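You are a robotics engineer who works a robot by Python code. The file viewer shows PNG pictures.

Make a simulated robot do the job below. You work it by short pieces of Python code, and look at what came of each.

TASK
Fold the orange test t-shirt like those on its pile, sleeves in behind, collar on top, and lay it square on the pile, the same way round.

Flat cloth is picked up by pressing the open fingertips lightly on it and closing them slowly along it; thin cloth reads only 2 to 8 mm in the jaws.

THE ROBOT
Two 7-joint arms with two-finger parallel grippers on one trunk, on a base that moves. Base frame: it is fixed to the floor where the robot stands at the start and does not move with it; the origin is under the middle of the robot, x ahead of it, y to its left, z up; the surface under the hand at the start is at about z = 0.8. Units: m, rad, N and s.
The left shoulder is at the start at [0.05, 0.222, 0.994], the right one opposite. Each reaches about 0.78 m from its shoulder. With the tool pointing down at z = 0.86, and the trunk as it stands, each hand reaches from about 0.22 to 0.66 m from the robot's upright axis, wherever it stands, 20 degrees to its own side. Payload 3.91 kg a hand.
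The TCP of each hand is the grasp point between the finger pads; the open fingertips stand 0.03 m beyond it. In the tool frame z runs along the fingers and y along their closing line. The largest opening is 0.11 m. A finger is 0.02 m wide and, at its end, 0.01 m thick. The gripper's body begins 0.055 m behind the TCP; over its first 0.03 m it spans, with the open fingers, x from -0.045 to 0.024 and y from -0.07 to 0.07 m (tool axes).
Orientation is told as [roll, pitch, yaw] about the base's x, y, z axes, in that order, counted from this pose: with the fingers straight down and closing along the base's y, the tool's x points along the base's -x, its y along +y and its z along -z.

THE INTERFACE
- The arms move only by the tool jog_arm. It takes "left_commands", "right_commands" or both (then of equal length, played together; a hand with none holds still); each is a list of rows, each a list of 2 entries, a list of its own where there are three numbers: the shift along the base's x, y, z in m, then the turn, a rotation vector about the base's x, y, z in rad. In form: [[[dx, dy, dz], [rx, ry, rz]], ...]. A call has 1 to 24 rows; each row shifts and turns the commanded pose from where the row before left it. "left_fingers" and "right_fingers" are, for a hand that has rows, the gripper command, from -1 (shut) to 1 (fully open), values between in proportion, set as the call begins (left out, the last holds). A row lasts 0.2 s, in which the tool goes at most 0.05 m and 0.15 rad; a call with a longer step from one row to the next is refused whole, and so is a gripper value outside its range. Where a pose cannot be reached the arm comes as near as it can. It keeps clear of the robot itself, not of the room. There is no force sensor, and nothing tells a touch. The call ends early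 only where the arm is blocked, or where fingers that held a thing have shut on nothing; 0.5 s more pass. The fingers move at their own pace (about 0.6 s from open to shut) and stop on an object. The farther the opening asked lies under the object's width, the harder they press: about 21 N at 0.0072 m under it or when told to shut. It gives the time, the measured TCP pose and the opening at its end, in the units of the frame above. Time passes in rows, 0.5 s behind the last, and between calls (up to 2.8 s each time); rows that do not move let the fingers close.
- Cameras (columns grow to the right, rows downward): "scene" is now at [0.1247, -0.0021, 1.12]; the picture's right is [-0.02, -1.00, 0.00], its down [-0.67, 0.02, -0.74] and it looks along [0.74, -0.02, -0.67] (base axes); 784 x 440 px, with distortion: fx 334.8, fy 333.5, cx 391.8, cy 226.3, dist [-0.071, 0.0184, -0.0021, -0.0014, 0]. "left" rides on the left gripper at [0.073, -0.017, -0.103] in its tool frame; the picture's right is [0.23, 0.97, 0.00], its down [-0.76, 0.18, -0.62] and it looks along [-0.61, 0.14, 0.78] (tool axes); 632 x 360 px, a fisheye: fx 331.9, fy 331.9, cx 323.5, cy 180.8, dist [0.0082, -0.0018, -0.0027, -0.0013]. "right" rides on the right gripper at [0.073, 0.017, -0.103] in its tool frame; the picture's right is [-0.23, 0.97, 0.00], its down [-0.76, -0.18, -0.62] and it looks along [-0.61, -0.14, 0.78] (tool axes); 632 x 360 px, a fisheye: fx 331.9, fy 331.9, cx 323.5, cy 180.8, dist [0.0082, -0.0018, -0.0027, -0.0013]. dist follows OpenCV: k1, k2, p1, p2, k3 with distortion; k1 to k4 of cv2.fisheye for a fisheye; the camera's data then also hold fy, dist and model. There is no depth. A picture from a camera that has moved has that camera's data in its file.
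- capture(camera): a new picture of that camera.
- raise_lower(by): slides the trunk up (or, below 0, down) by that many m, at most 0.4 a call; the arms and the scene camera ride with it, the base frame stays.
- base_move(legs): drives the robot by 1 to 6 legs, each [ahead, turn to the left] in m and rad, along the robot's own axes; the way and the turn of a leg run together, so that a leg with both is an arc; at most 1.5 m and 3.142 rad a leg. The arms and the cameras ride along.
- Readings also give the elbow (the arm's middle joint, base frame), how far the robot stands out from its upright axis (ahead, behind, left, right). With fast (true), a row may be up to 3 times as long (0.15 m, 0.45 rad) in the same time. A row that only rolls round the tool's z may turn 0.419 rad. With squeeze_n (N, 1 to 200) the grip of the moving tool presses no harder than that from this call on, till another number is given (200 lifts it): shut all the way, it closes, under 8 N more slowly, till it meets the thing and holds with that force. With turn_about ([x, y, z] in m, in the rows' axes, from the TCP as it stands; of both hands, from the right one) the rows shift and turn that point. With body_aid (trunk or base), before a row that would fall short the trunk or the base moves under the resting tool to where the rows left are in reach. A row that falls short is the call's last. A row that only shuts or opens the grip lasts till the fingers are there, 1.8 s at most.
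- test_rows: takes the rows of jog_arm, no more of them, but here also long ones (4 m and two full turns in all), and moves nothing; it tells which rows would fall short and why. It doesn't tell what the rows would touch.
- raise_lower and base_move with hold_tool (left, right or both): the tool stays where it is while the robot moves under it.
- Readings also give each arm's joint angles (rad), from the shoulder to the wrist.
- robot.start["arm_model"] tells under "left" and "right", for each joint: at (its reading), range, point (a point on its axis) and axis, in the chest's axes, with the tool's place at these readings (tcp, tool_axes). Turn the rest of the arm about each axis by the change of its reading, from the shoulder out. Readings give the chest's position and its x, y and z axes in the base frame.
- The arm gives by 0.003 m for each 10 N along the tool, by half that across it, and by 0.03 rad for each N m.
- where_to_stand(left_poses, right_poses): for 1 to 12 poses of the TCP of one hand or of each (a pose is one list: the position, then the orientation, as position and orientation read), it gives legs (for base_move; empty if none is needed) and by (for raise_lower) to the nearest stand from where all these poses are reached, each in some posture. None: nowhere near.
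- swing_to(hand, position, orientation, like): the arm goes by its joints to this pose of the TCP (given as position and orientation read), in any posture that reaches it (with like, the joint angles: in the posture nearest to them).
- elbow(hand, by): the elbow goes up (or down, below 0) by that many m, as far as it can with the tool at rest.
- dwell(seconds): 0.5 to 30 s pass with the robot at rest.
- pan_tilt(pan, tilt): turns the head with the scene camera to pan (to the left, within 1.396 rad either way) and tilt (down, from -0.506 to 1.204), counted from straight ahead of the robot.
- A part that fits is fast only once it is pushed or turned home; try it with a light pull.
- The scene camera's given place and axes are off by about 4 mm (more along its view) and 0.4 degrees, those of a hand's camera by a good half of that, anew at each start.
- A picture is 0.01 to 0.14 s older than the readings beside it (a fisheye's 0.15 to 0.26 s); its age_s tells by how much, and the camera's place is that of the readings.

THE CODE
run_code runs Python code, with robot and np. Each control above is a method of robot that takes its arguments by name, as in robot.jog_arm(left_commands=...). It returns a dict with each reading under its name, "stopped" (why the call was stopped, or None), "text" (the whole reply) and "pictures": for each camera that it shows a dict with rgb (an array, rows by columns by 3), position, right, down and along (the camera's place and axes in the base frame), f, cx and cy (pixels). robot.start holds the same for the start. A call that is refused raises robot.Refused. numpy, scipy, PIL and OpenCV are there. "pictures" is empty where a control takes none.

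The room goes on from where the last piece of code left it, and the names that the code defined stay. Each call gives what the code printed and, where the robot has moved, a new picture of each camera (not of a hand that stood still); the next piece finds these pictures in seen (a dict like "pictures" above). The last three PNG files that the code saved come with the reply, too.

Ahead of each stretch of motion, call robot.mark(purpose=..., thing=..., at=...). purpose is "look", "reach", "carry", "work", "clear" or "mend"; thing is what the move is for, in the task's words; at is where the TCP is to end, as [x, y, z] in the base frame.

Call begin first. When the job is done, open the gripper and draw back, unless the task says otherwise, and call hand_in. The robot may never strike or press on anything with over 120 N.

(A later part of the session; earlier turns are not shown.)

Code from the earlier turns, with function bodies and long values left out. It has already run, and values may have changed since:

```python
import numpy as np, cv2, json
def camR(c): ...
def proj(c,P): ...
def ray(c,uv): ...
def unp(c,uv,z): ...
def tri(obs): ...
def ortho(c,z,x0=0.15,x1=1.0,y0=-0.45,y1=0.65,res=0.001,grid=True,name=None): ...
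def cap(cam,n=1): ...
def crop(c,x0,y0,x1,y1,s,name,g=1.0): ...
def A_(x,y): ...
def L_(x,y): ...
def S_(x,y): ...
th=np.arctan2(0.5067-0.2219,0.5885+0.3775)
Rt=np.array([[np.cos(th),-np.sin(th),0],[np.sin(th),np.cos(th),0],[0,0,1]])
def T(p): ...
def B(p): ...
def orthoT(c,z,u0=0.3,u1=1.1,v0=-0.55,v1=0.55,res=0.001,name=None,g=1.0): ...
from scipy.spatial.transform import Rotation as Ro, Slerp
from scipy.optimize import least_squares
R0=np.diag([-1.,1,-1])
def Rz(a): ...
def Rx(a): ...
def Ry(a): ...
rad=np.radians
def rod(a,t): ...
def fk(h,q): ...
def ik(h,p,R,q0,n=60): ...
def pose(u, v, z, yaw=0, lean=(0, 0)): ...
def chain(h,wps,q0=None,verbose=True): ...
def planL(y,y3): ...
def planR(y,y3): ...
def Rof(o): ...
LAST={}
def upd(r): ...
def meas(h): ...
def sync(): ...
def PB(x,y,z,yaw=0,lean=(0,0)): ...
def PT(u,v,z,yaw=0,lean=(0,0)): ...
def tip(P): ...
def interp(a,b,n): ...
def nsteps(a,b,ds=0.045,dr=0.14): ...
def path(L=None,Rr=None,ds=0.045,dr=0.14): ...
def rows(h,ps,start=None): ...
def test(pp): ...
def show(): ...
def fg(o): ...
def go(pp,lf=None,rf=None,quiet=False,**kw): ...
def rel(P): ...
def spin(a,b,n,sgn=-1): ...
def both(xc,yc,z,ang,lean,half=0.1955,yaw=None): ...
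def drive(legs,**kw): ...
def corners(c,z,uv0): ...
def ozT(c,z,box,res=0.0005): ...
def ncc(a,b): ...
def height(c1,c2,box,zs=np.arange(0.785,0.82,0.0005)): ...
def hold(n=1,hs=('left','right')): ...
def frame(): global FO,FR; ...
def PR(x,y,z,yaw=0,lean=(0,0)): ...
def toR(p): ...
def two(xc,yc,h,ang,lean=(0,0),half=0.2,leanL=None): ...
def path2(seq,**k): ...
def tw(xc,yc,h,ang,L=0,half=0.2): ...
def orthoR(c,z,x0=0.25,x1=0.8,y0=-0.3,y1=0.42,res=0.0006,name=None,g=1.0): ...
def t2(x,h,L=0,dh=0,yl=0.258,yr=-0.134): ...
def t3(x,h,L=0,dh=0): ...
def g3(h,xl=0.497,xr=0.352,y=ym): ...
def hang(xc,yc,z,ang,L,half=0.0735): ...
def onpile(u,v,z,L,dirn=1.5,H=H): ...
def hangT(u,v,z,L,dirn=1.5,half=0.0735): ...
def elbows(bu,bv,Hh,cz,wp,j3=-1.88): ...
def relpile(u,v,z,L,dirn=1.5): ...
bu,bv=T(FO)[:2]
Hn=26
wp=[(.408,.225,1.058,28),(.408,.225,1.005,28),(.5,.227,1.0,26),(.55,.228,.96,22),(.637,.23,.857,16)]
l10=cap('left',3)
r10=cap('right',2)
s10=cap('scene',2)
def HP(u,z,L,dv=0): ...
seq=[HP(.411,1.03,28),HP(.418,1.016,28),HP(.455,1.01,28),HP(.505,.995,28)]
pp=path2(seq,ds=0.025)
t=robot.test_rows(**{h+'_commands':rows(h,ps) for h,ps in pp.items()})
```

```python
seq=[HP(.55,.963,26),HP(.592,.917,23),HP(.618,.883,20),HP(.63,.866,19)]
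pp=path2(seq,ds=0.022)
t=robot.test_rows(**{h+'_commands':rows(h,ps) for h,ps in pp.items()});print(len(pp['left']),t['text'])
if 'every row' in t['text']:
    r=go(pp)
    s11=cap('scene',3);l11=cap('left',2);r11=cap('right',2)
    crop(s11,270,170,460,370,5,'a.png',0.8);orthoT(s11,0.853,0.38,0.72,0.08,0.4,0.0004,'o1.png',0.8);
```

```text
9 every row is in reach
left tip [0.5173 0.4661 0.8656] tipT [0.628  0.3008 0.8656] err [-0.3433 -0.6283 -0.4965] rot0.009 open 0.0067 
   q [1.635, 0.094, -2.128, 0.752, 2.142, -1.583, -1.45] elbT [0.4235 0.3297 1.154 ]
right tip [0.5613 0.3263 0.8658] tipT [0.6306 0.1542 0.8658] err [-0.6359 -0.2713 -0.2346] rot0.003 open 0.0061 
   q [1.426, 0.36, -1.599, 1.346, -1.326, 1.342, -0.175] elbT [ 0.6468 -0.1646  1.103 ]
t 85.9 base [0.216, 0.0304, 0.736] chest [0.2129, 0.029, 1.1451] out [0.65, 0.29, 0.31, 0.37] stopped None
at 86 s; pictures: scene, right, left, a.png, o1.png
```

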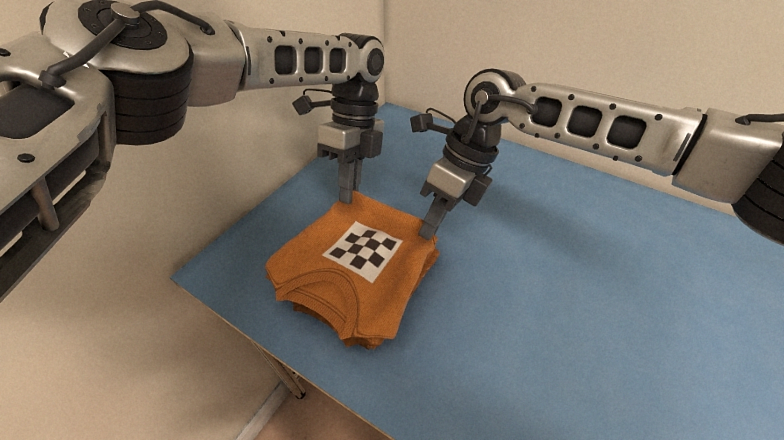

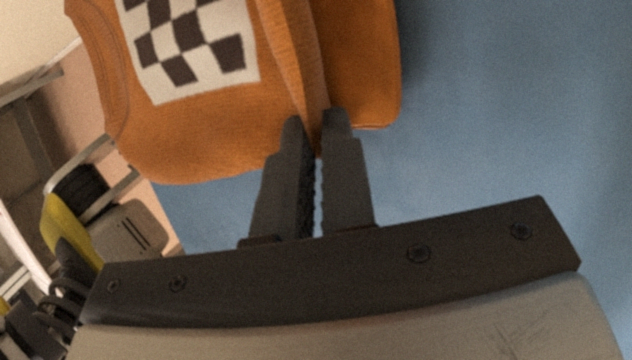

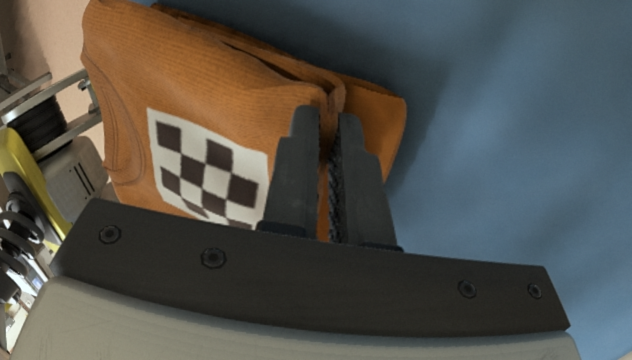

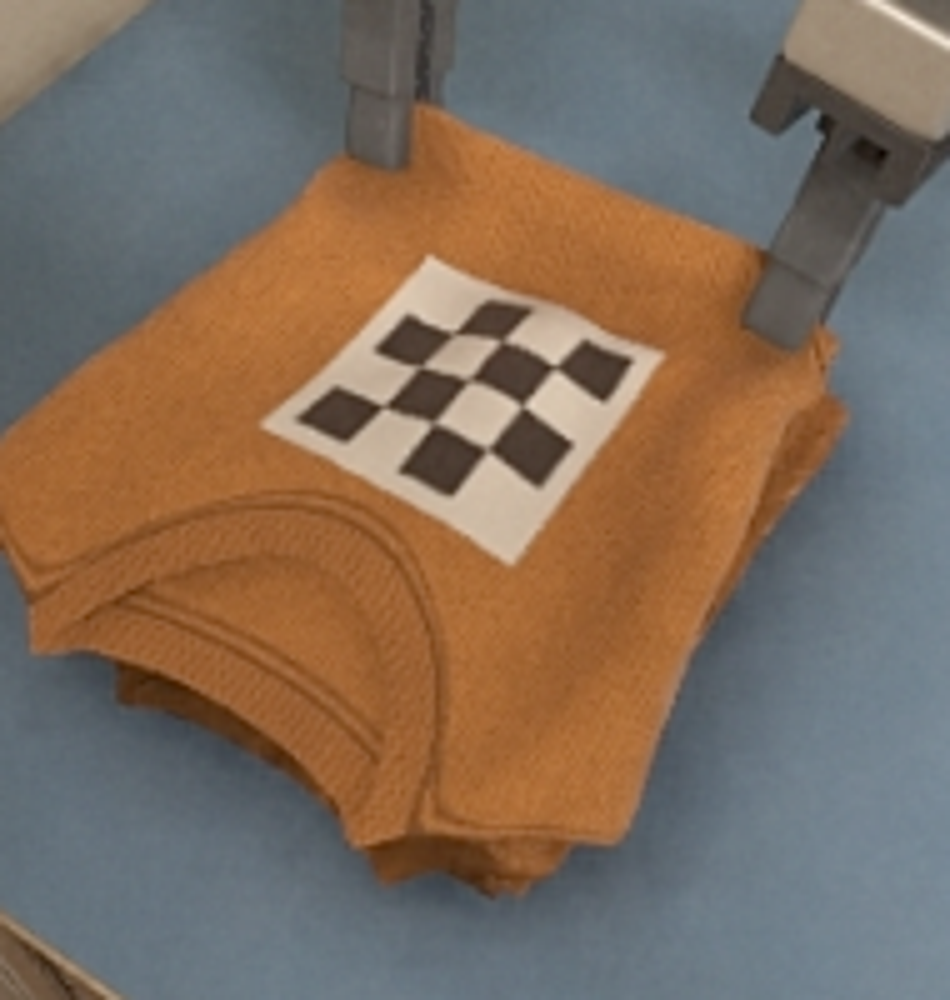

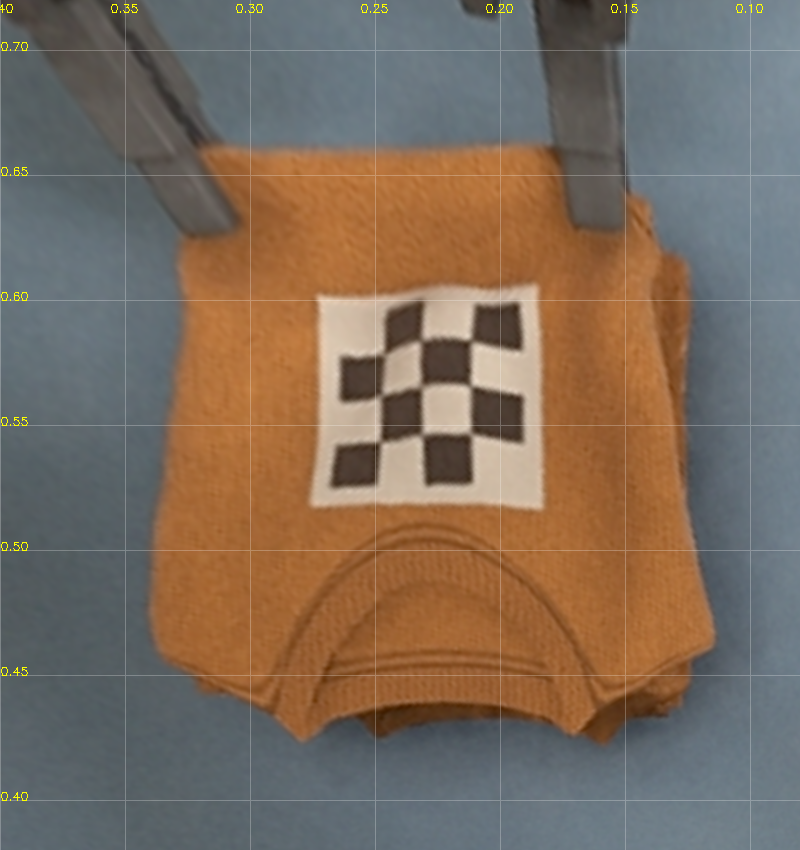

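```python
pp=path2([HP(.638,.861,18),HP(.644,.858,17)],ds=0.008)
rel4=[HP(.652,.875,14),HP(.657,.905,10),HP(.64,.95,8)]
full={h:pp[h]+[x[i] for x in rel4] for i,h in enumerate(['left','right'])}
t=robot.test_rows(**{h+'_commands':rows(h,ps) for h,ps in full.items()});print(len(pp['left']),t['text'])
if 'every row' in t['text']:
    r=go(pp)
    s11=cap('scene',3);l11=cap('left',3);r11=cap('right',3)
    crop(l11,70,0,420,200,4,'a.png',0.7);crop(r11,50,0,420,200,4,'b.png',0.7);orthoT(s11,0.858,0.38,0.72,0.08,0.4,0.0004,'o1.png',0.8);
```

```text
3 every row is in reach
left tip [0.5309 0.4706 0.8588] tipT [0.6423 0.3013 0.8588] err [-0.3547 -0.3248  0.7807] rot0.002 open 0.0067 
   q [1.606, 0.065, -2.114, 0.675, 2.128, -1.56, -1.48] elbT [0.4276 0.3222 1.145 ]
right tip [0.5751 0.331  0.8586] tipT [0.6453 0.1548 0.8586] err [0.0406 0.3284 0.5467] rot0.006 open 0.0061 
   q [1.422, 0.349, -1.606, 1.299, -1.347, 1.335, -0.208] elbT [ 0.6458 -0.1612  1.102 ]
t 87.5 base [0.216, 0.0304, 0.736] chest [0.2129, 0.029, 1.145] out [0.65, 0.29, 0.3, 0.37] stopped None
at 88 s; pictures: scene, right, left, a.png, b.png, o1.png
```

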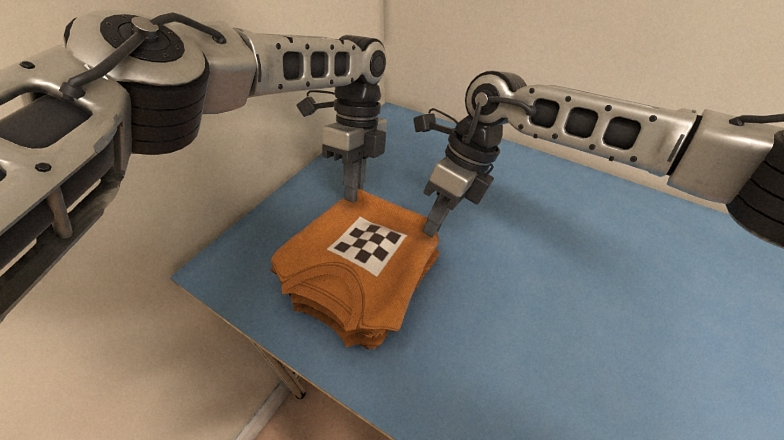

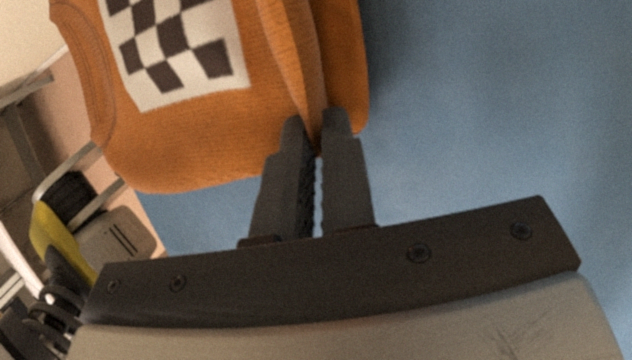

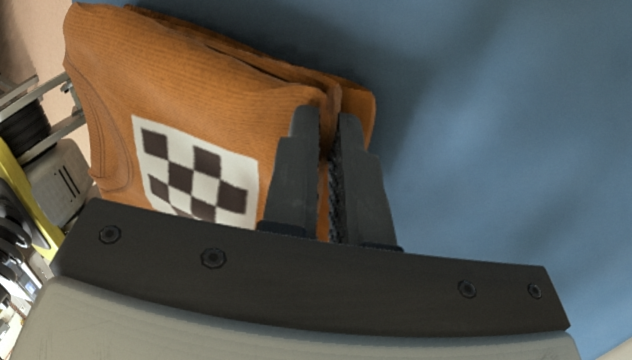

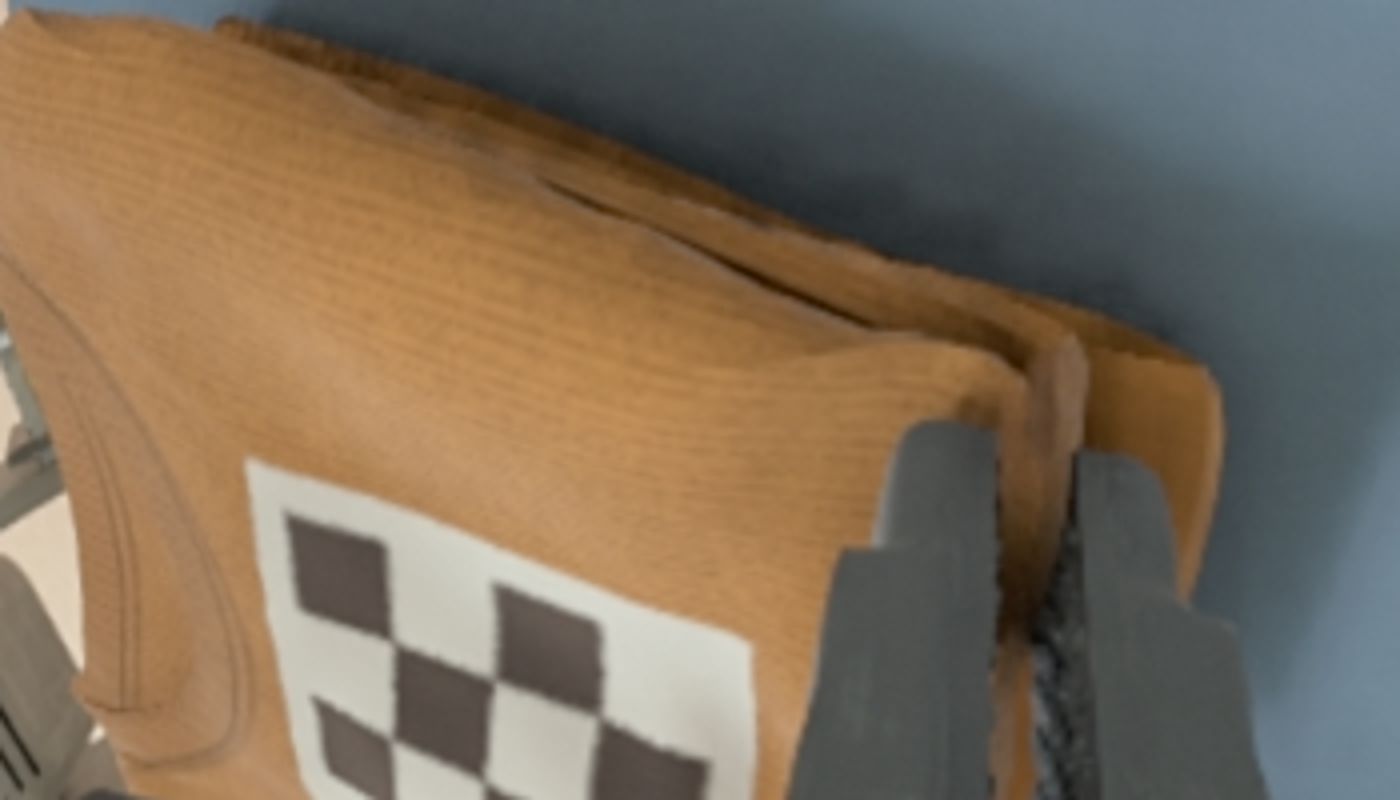

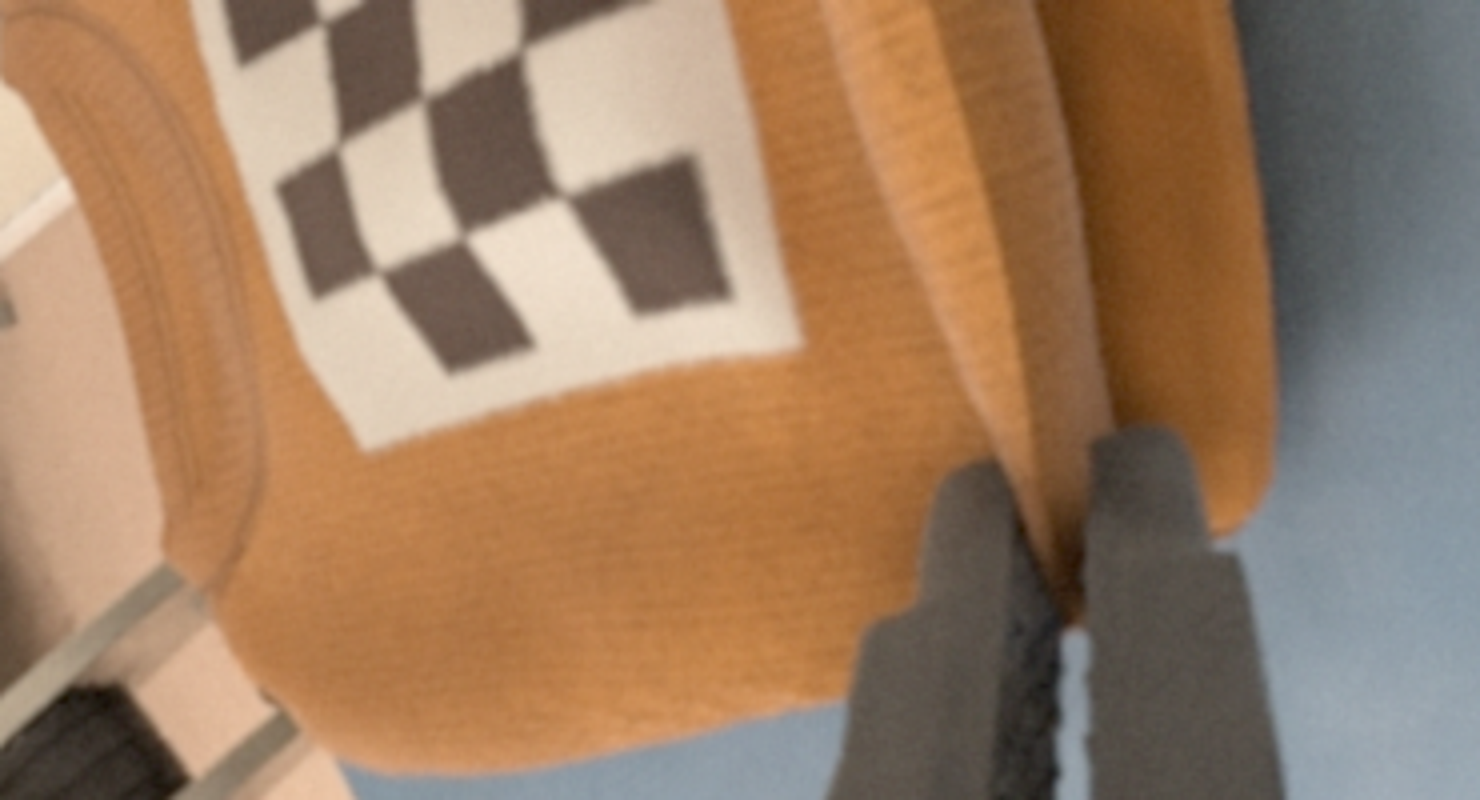

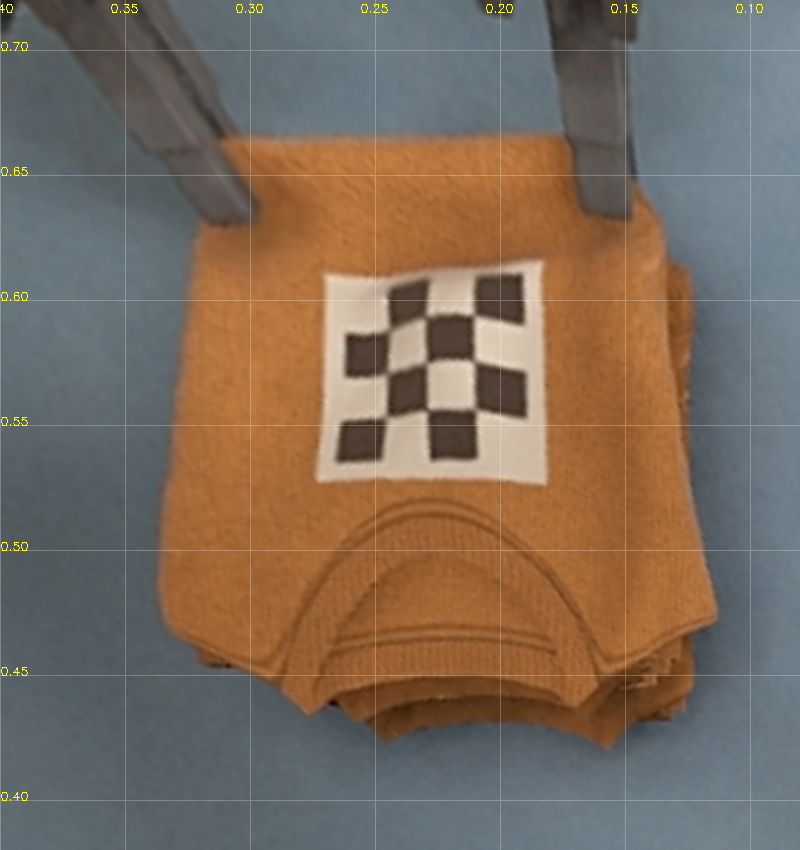

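```python
robot.mark(purpose="clear",thing="the folded t-shirt on its pile",at=rel4[-1][0][0].tolist())
r=go(hold(1),lf=0.026,rf=0.026,quiet=True)
r=go(path2(rel4,ds=0.025),lf=0.04,rf=0.04)
s12=cap('scene',3);l12=cap('left',3);r12=cap('right',3)
crop(s12,255,175,455,365,5,'a.png',0.8);orthoT(s12,0.858,0.38,0.72,0.08,0.4,0.0004,'o1.png',0.8);orthoT(l12,0.858,0.38,0.72,0.08,0.4,0.0004,'o2.png',0.8);
```

```text
left tip [0.5269 0.4694 0.9505] tipT [0.6382 0.3012 0.9505] err [-0.4634 -0.3535  0.4643] rot0.002 open 0.0397 
   q [1.864, 0.258, -2.072, 1.072, 2.133, -1.477, -1.328] elbT [0.3884 0.3661 1.22  ]
right tip [0.5713 0.3288 0.9503] tipT [0.641  0.1539 0.9503] err [-0.1241 -0.7178  0.2433] rot0.004 open 0.0401 
   q [1.618, 0.391, -1.571, 1.504, -1.386, 1.417, -0.017] elbT [ 0.6497 -0.1728  1.158 ]
t 89.6 base [0.216, 0.0304, 0.736] chest [0.2132, 0.0291, 1.1447] out [0.62, 0.29, 0.36, 0.38] stopped None
at 90 s; pictures: scene, right, left, a.png, o1.png, o2.png
```

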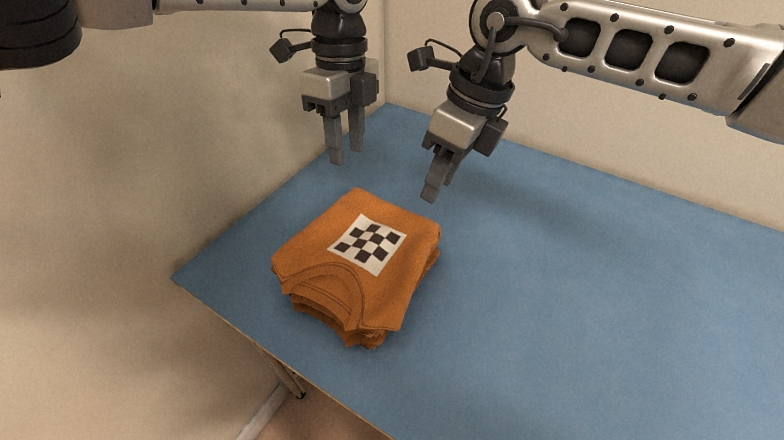

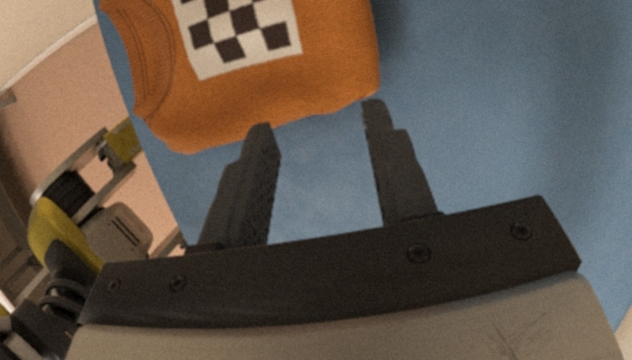

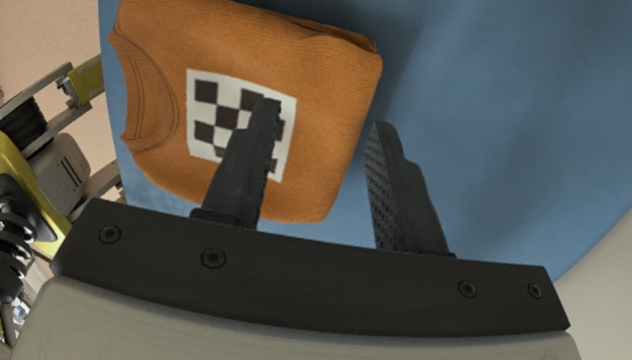

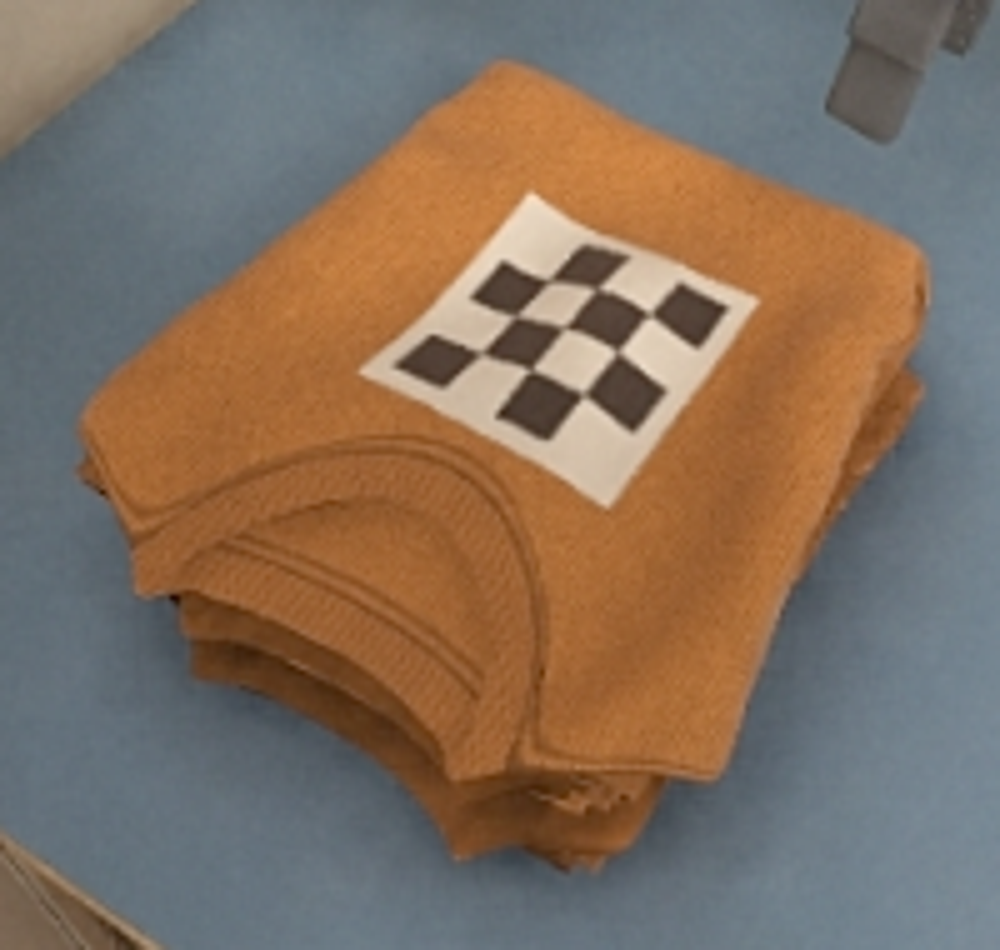

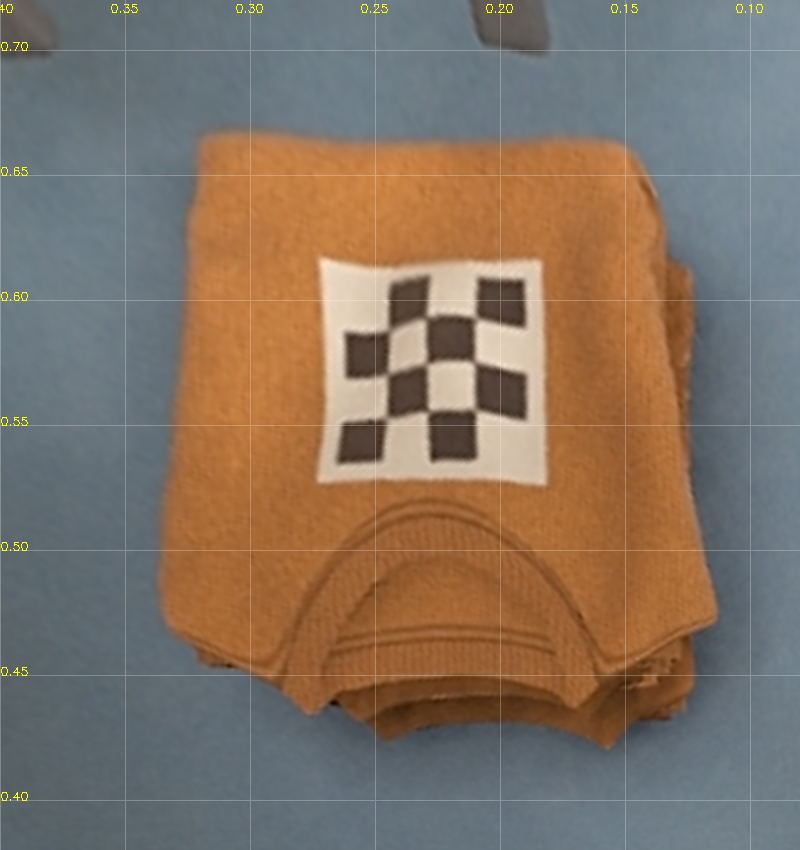

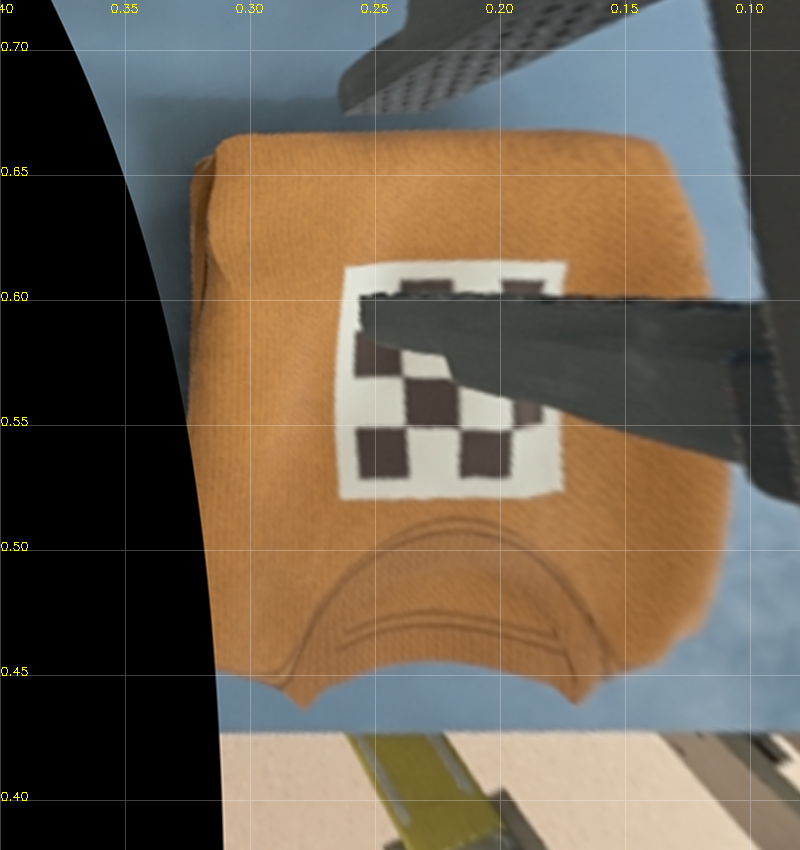

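```python
def S2(x,y): return (255+(x+.5)/5-.5,175+(y+.5)/5-.5)
crop(l12,95,0,395,235,4,'b.png',0.75);crop(r12,90,0,390,170,4,'c.png',0.75)
pts={'print nearL':[(s12,S2(360,372)),(l12,(186.5,69))],'print nearR':[(s12,S2(610,508)),(r12,(198.5,81))],'print farR':[(s12,S2(760,298)),(r12,(302,54)),(l12,(280,181))],'print farL':[(s12,S2(531,193)),(l12,(296.5,98))],
'neckR':[(s12,S2(455,781)),(r12,(134,115)),(l12,(121,137))],'neckL':[(s12,S2(140,595)),(r12,(101,5)),(l12,(108,38))]}
for k,o in pts.items():
    p,e=tri(o);print(k,T(p),np.round(e,1).tolist())
for z in (0.845,0.855,0.865):
    print(z,'shR scene',T(unp(s12,[S2(718,778)],z))[0,:2],'right cam',T(unp(r12,[(172,151),(190,153)],z))[:,:2].ravel(),'shL',T(unp(s12,[S2(80,420)],z))[0,:2],T(unp(l11,[(78,3),(110,5)],z))[:,:2].ravel())
orthoT(r12,0.858,0.38,0.72,0.08,0.4,0.0004,'o2.png',0.8);
```

```text
print nearL [0.5241 0.2678 0.8652] [[0.3, -0.1], [-0.4, -0.5]]
print nearR [0.5259 0.1796 0.8597] [[0.6, 0.1], [-0.7, -0.8]]
print farR [0.6147 0.1808 0.8627] [[1.2, -0.3], [-1.0, -1.0], [-0.6, -1.0]]
print farL [0.613  0.267  0.8644] [[0.8, -0.4], [-1.2, -1.6]]
neckR [0.4385 0.1682 0.8555] [[1.6, 0.5], [-1.7, -1.6], [0.2, -0.0]]
neckL [0.4366 0.2778 0.8533] [[0.5, -0.2], [-2.4, 1.8], [2.2, -1.7]]
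0.845 shR scene [0.4778 0.116 ] right cam [0.4603 0.1194 0.4809 0.1139] shL [0.474  0.3423] [0.4545 0.3251 0.4916 0.3274]
0.855 shR scene [0.4739 0.1138] right cam [0.4691 0.1228 0.4889 0.1175] shL [0.4702 0.3347] [0.4694 0.3293 0.5038 0.3315]
0.865 shR scene [0.4701 0.1117] right cam [0.478  0.1261 0.4969 0.1212] shL [0.4664 0.3271] [0.4843 0.3335 0.516  0.3356]
at 90 s; pictures: b.png, c.png, o2.png
```

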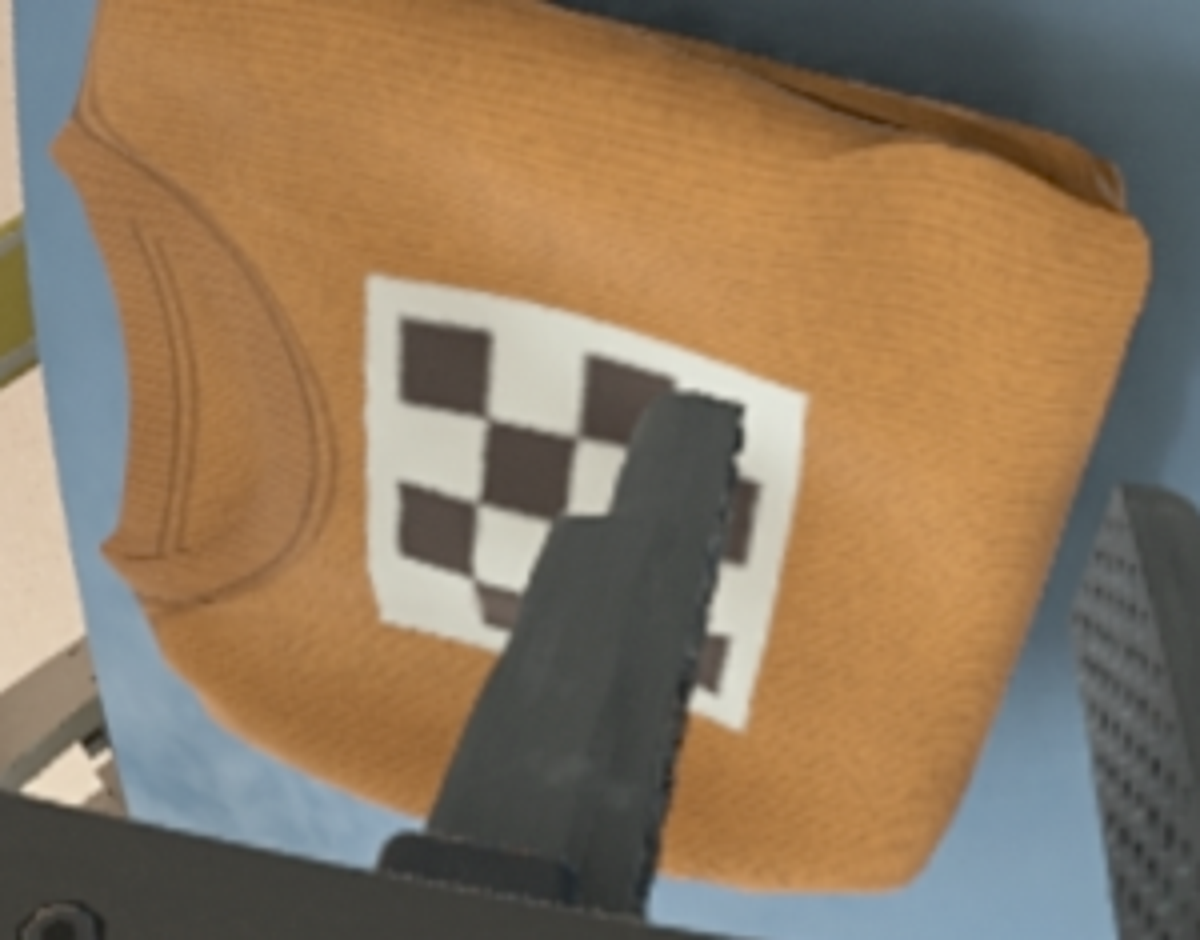

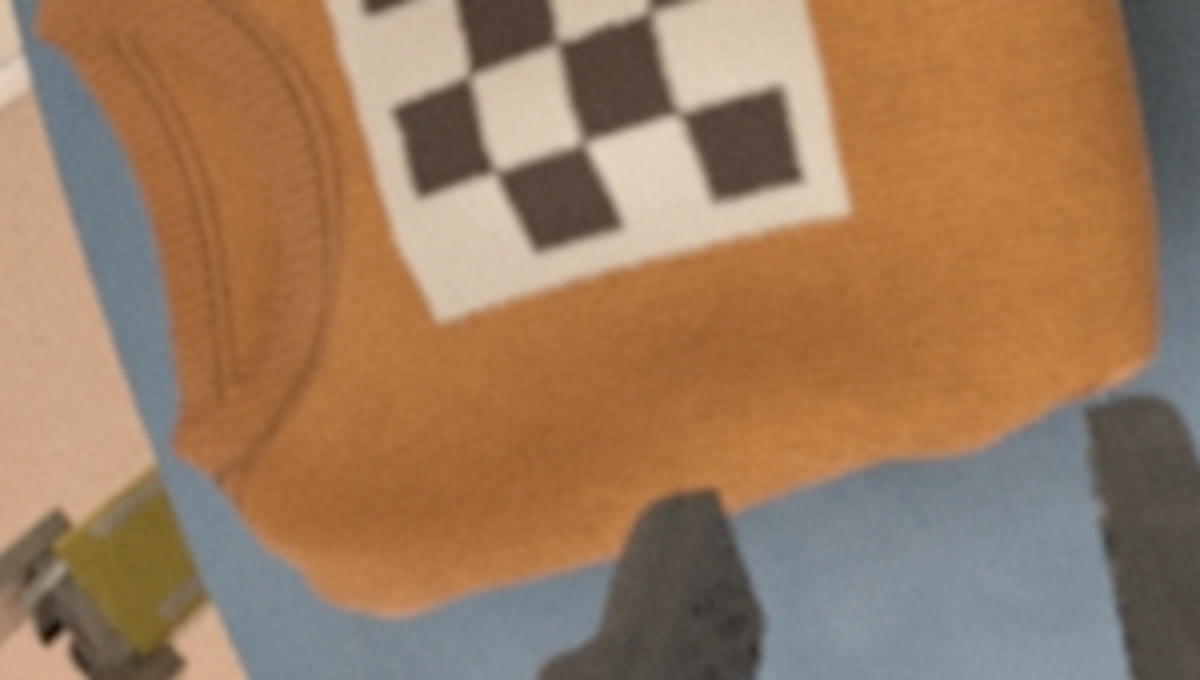

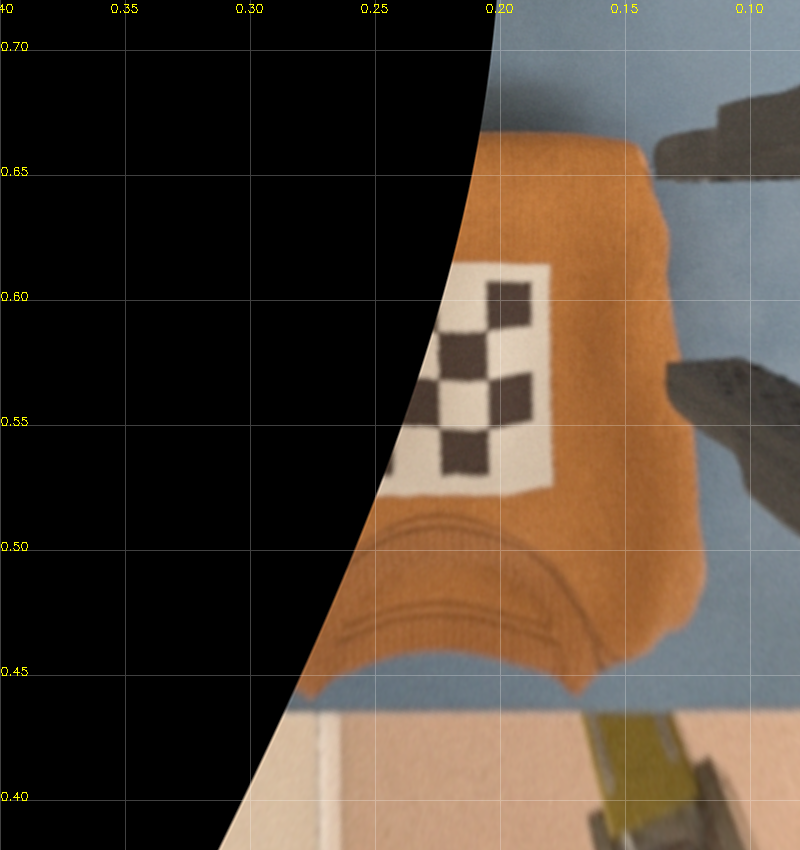

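```python
def tuckT(u,v,z,L,lo):
    R=Rz(rad(91))@Rx(rad(L))@Ry(rad(lo))@Rz(np.pi)@R0
    return np.array([u,v,z])-0.03*R[:,2],R
def TB(P): return B(P[0]),Rt@P[1]
def elbow1(P,Hh,j3,cz=1.144):
    Rb=Rz(rad(Hh));o=np.array([bu,bv,cz]);q=np.array(LAST['left_joint angles']);p=Rb.T@(P[0]-o);R=Rb.T@P[1]
    def f(x):
        pp_,RR,_,_=fk('left',np.r_[x[:2],j3,x[2:]]);return np.r_[pp_-p,0.2*Ro.from_matrix(R@RR.T).as_rotvec()]
    x=least_squares(f,np.r_[q[:2],q[3:]]).x;q=np.r_[x[:2],j3,x[2:]];pts=fk('left',q)[2]
    return round((Rb@pts[3]+o)[1],3),round(q[5],2)
for L in (0,20,35,45):
    for lo in (0,8):
        print(L,lo,[[elbow1(tuckT(.495,.355,z,L,lo),25.9,j3) for j3 in (-2.3,-2.0)] for z in (.846,.90)])
```

```text
0 0 [[(np.float64(0.461), np.float64(-1.05)), (np.float64(0.473), np.float64(-1.23))], [(np.float64(0.458), np.float64(-1.14)), (np.float64(0.473), np.float64(-1.32))]]
0 8 [[(np.float64(0.467), np.float64(-1.01)), (np.float64(0.477), np.float64(-1.18))], [(np.float64(0.464), np.float64(-1.11)), (np.float64(0.477), np.float64(-1.27))]]
20 0 [[(np.float64(0.426), np.float64(-1.34)), (np.float64(0.444), np.float64(-1.52))], [(np.float64(0.425), np.float64(-1.42)), (np.float64(0.445), np.float64(-1.6))]]
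20 8 [[(np.float64(0.434), np.float64(-1.33)), (np.float64(0.449), np.float64(-1.49))], [(np.float64(0.434), np.float64(-1.42)), (np.float64(0.451), np.float64(-1.57))]]
35 0 [[(np.float64(0.395), np.float64(-1.61)), (np.float64(0.411), np.float64(-1.76))], [(np.float64(0.397), np.float64(-1.68)), (np.float64(0.416), np.float64(-1.83))]]
35 8 [[(np.float64(0.402), np.float64(-1.61)), (np.float64(0.417), np.float64(-1.75))], [(np.float64(0.405), np.float64(-1.69)), (np.float64(0.422), np.float64(-1.82))]]
45 0 [[(np.float64(0.369), np.float64(-1.81)), (np.float64(0.383), np.float64(-1.93))], [(np.float64(0.376), np.float64(-1.87)), (np.float64(0.392), np.float64(-2.0))]]
45 8 [[(np.float64(0.375), np.float64(-1.82)), (np.float64(0.387), np.float64(-1.93))], [(np.float64(0.383), np.float64(-1.88)), (np.float64(0.398), np.float64(-2.0))]]
at 90 s; pictures: none, as the robot has not moved
```

```python
def TK(u,vl,vr,z,Ll=35,Lr=22): return TB(tuckT(u,vl,z+.001,Ll,5)),TB(tuckT(u,vr,z,Lr,-15))
robot.mark(purpose="mend",thing="tuck in the flaring shoulders of the folded t-shirt",at=TK(.495,.312,.137,.847)[0][0].tolist())
app=[TK(.56,.325,.12,.92,25,16),TK(.505,.347,.099,.885),TK(.495,.349,.097,.847)]
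pp=path2(app,ds=0.035,dr=0.1)
rest=[TK(.495,.312,.137,.847),TK(.495,.345,.10,.86),TK(.53,.33,.10,.93,30,20)]
full={h:pp[h]+[x[i] for x in rest] for i,h in enumerate(['left','right'])}
t=robot.test_rows(**{h+'_commands':rows(h,ps) for h,ps in full.items()});print(len(pp['left']),t['text'])
if 'every row' in t['text']:
    r=go(pp,lf=0,rf=0)
    s13=cap('scene',2);crop(s13,235,175,455,375,5,'a.png',0.8)
```

```text
7 every row is in reach
left tip [0.3756 0.4749 0.848 ] tipT [0.4945 0.3493 0.848 ] err [-0.4733  0.2361 -0.081 ] rot0.004 open 0.0001 
   q [1.674, 0.407, -2.213, 1.185, 2.136, -1.648, -1.372] elbT [0.3671 0.4037 1.161 ]
right tip [0.4465 0.2325 0.8475] tipT [0.4941 0.0968 0.8475] err [-0.7468 -0.4645  0.4323] rot0.005 open 0.0 
   q [1.353, 0.593, -1.677, 2.004, -1.524, 1.086, 0.26] elbT [ 0.6458 -0.2352  1.086 ]
t 91.4 base [0.216, 0.0304, 0.736] chest [0.2131, 0.029, 1.1442] out [0.6, 0.29, 0.4, 0.43] stopped None
at 91 s; pictures: scene, right, left, a.png
```

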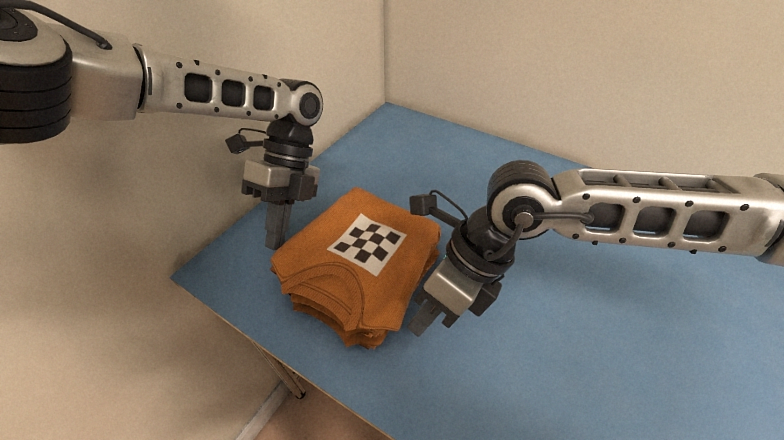

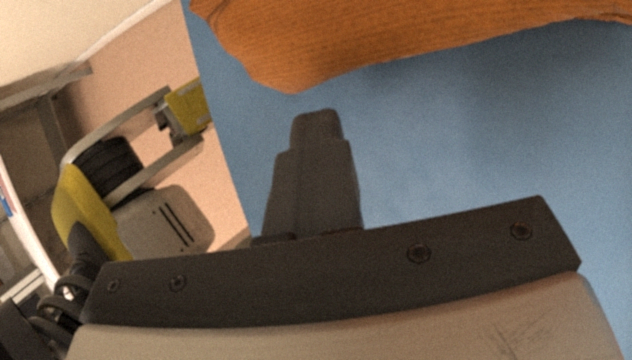

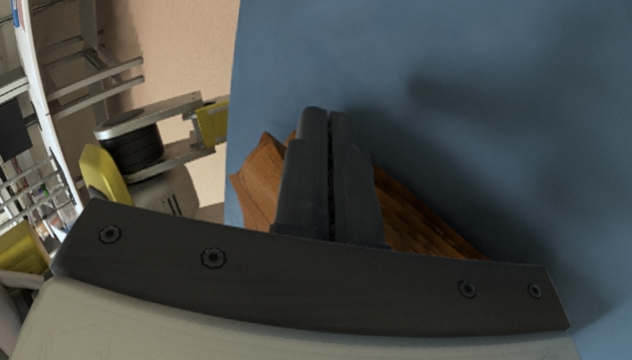

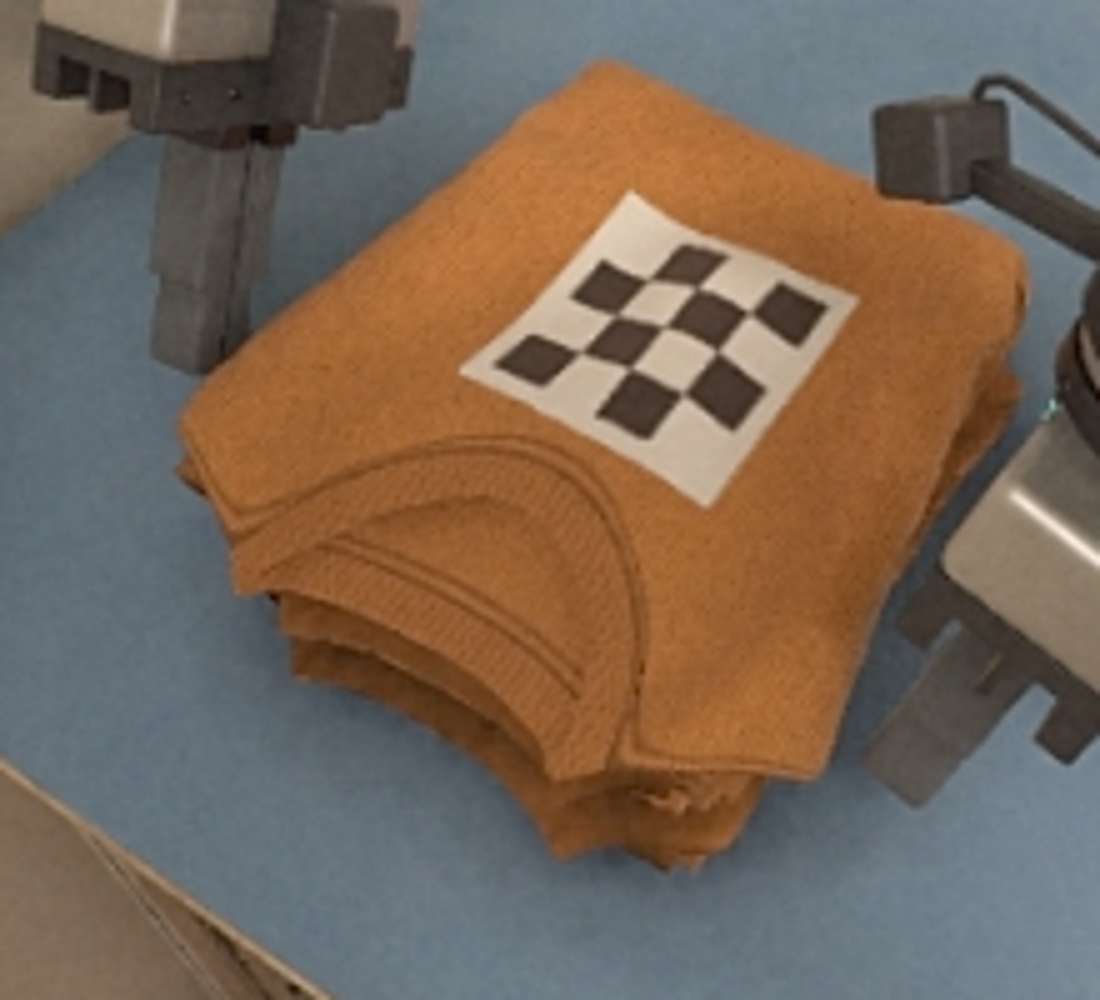

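```python
pp=path2([TK(.496,.342,.106,.8445),TK(.498,.312,.137,.845)],ds=0.006)
r=go(pp)
s13=cap('scene',2);crop(s13,235,175,455,375,5,'a.png',0.8)
```

```text
left tip [0.3895 0.4393 0.8465] tipT [0.4978 0.3113 0.8465] err [ 0.0859 -0.7225  0.519 ] rot0.003 open 0.0001 
   q [1.667, 0.367, -2.178, 1.244, 2.147, -1.625, -1.271] elbT [0.376  0.3948 1.16  ]
right tip [0.4395 0.2723 0.8459] tipT [0.4986 0.1369 0.8459] err [0.6872 0.1199 0.8323] rot0.006 open 0.0 
   q [1.349, 0.461, -1.658, 1.857, -1.499, 1.101, 0.244] elbT [ 0.6458 -0.1966  1.082 ]
t 93.5 base [0.216, 0.0303, 0.736] chest [0.213, 0.0288, 1.1442] out [0.59, 0.29, 0.39, 0.39] stopped None
at 94 s; pictures: scene, right, left, a.png
```

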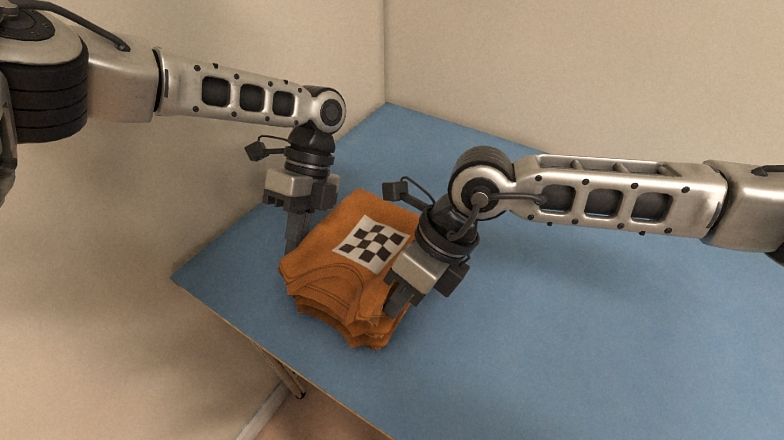

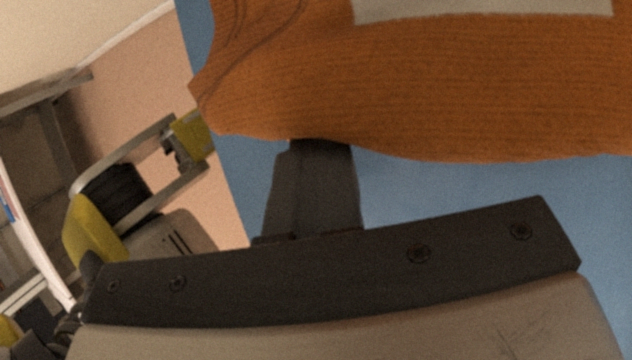

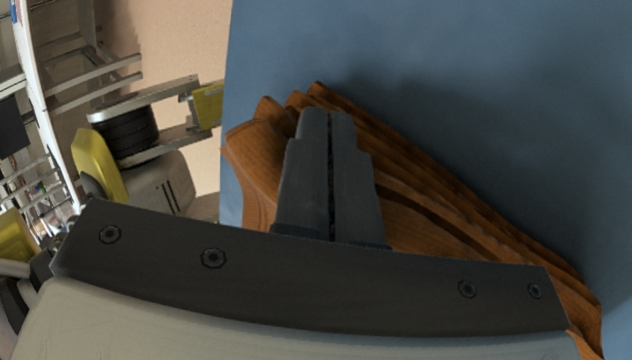

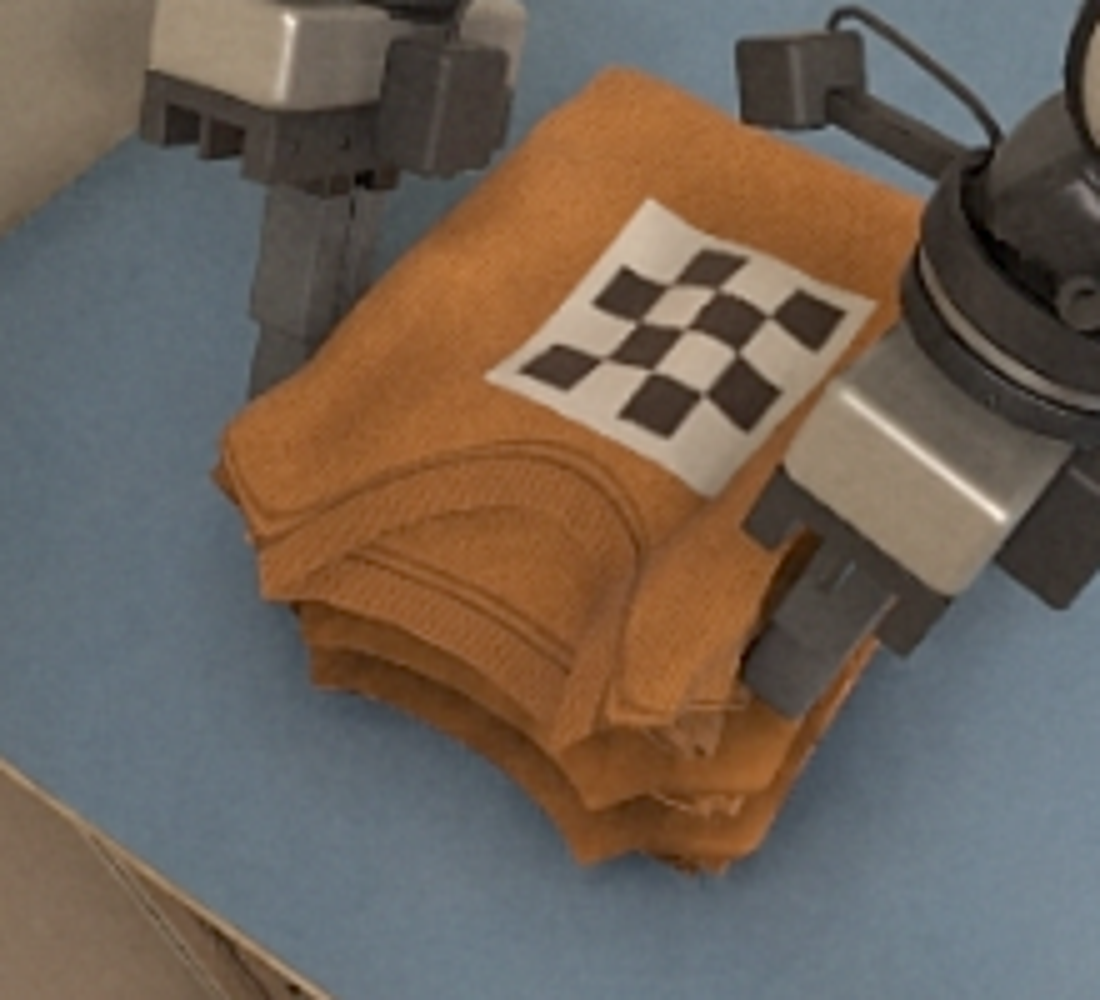

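```python
robot.mark(purpose="clear",thing="the folded t-shirt on its pile",at=TK(.57,.325,.10,.94,25,16)[0][0].tolist())
pp=path2([TK(.498,.326,.121,.848),TK(.498,.342,.102,.855)],ds=0.01)
cur={h:pp[h][-1] for h in pp}
for w in [TK(.515,.345,.095,.895),TK(.57,.325,.10,.94,25,16)]:
    for i,h in enumerate(['left','right']):
        pp[h]+=interp(cur[h],w[i],2);cur[h]=w[i]
test(pp);r=go(pp)
s14=cap('scene',3);l14=cap('left',3);r14=cap('right',3)
crop(s14,255,175,455,365,5,'a.png',0.8);orthoT(s14,0.858,0.38,0.72,0.08,0.4,0.0004,'o1.png',0.8);orthoT(l14,0.858,0.38,0.72,0.08,0.4,0.0004,'o2.png',0.8);
```

```text
9 rows: every row is in reach
left tip [0.4543 0.4722 0.9416] tipT [0.5693 0.3245 0.9416] err [-0.4945 -0.8016  0.6142] rot0.004 open 0.0001 
   q [1.826, 0.304, -2.112, 1.068, 2.19, -1.714, -1.36] elbT [0.3826 0.3782 1.208 ]
right tip [0.5189 0.257  0.941 ] tipT [0.5704 0.0998 0.941 ] err [ 0.4992 -0.0923  0.9448] rot0.007 open 0.0 
   q [1.55, 0.634, -1.545, 1.892, -1.337, 1.292, 0.12] elbT [ 0.6503 -0.245   1.14  ]
t 96.0 base [0.216, 0.0303, 0.736] chest [0.213, 0.0291, 1.1448] out [0.63, 0.29, 0.37, 0.44] stopped None
at 96 s; pictures: scene, right, left, a.png, o1.png, o2.png
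```

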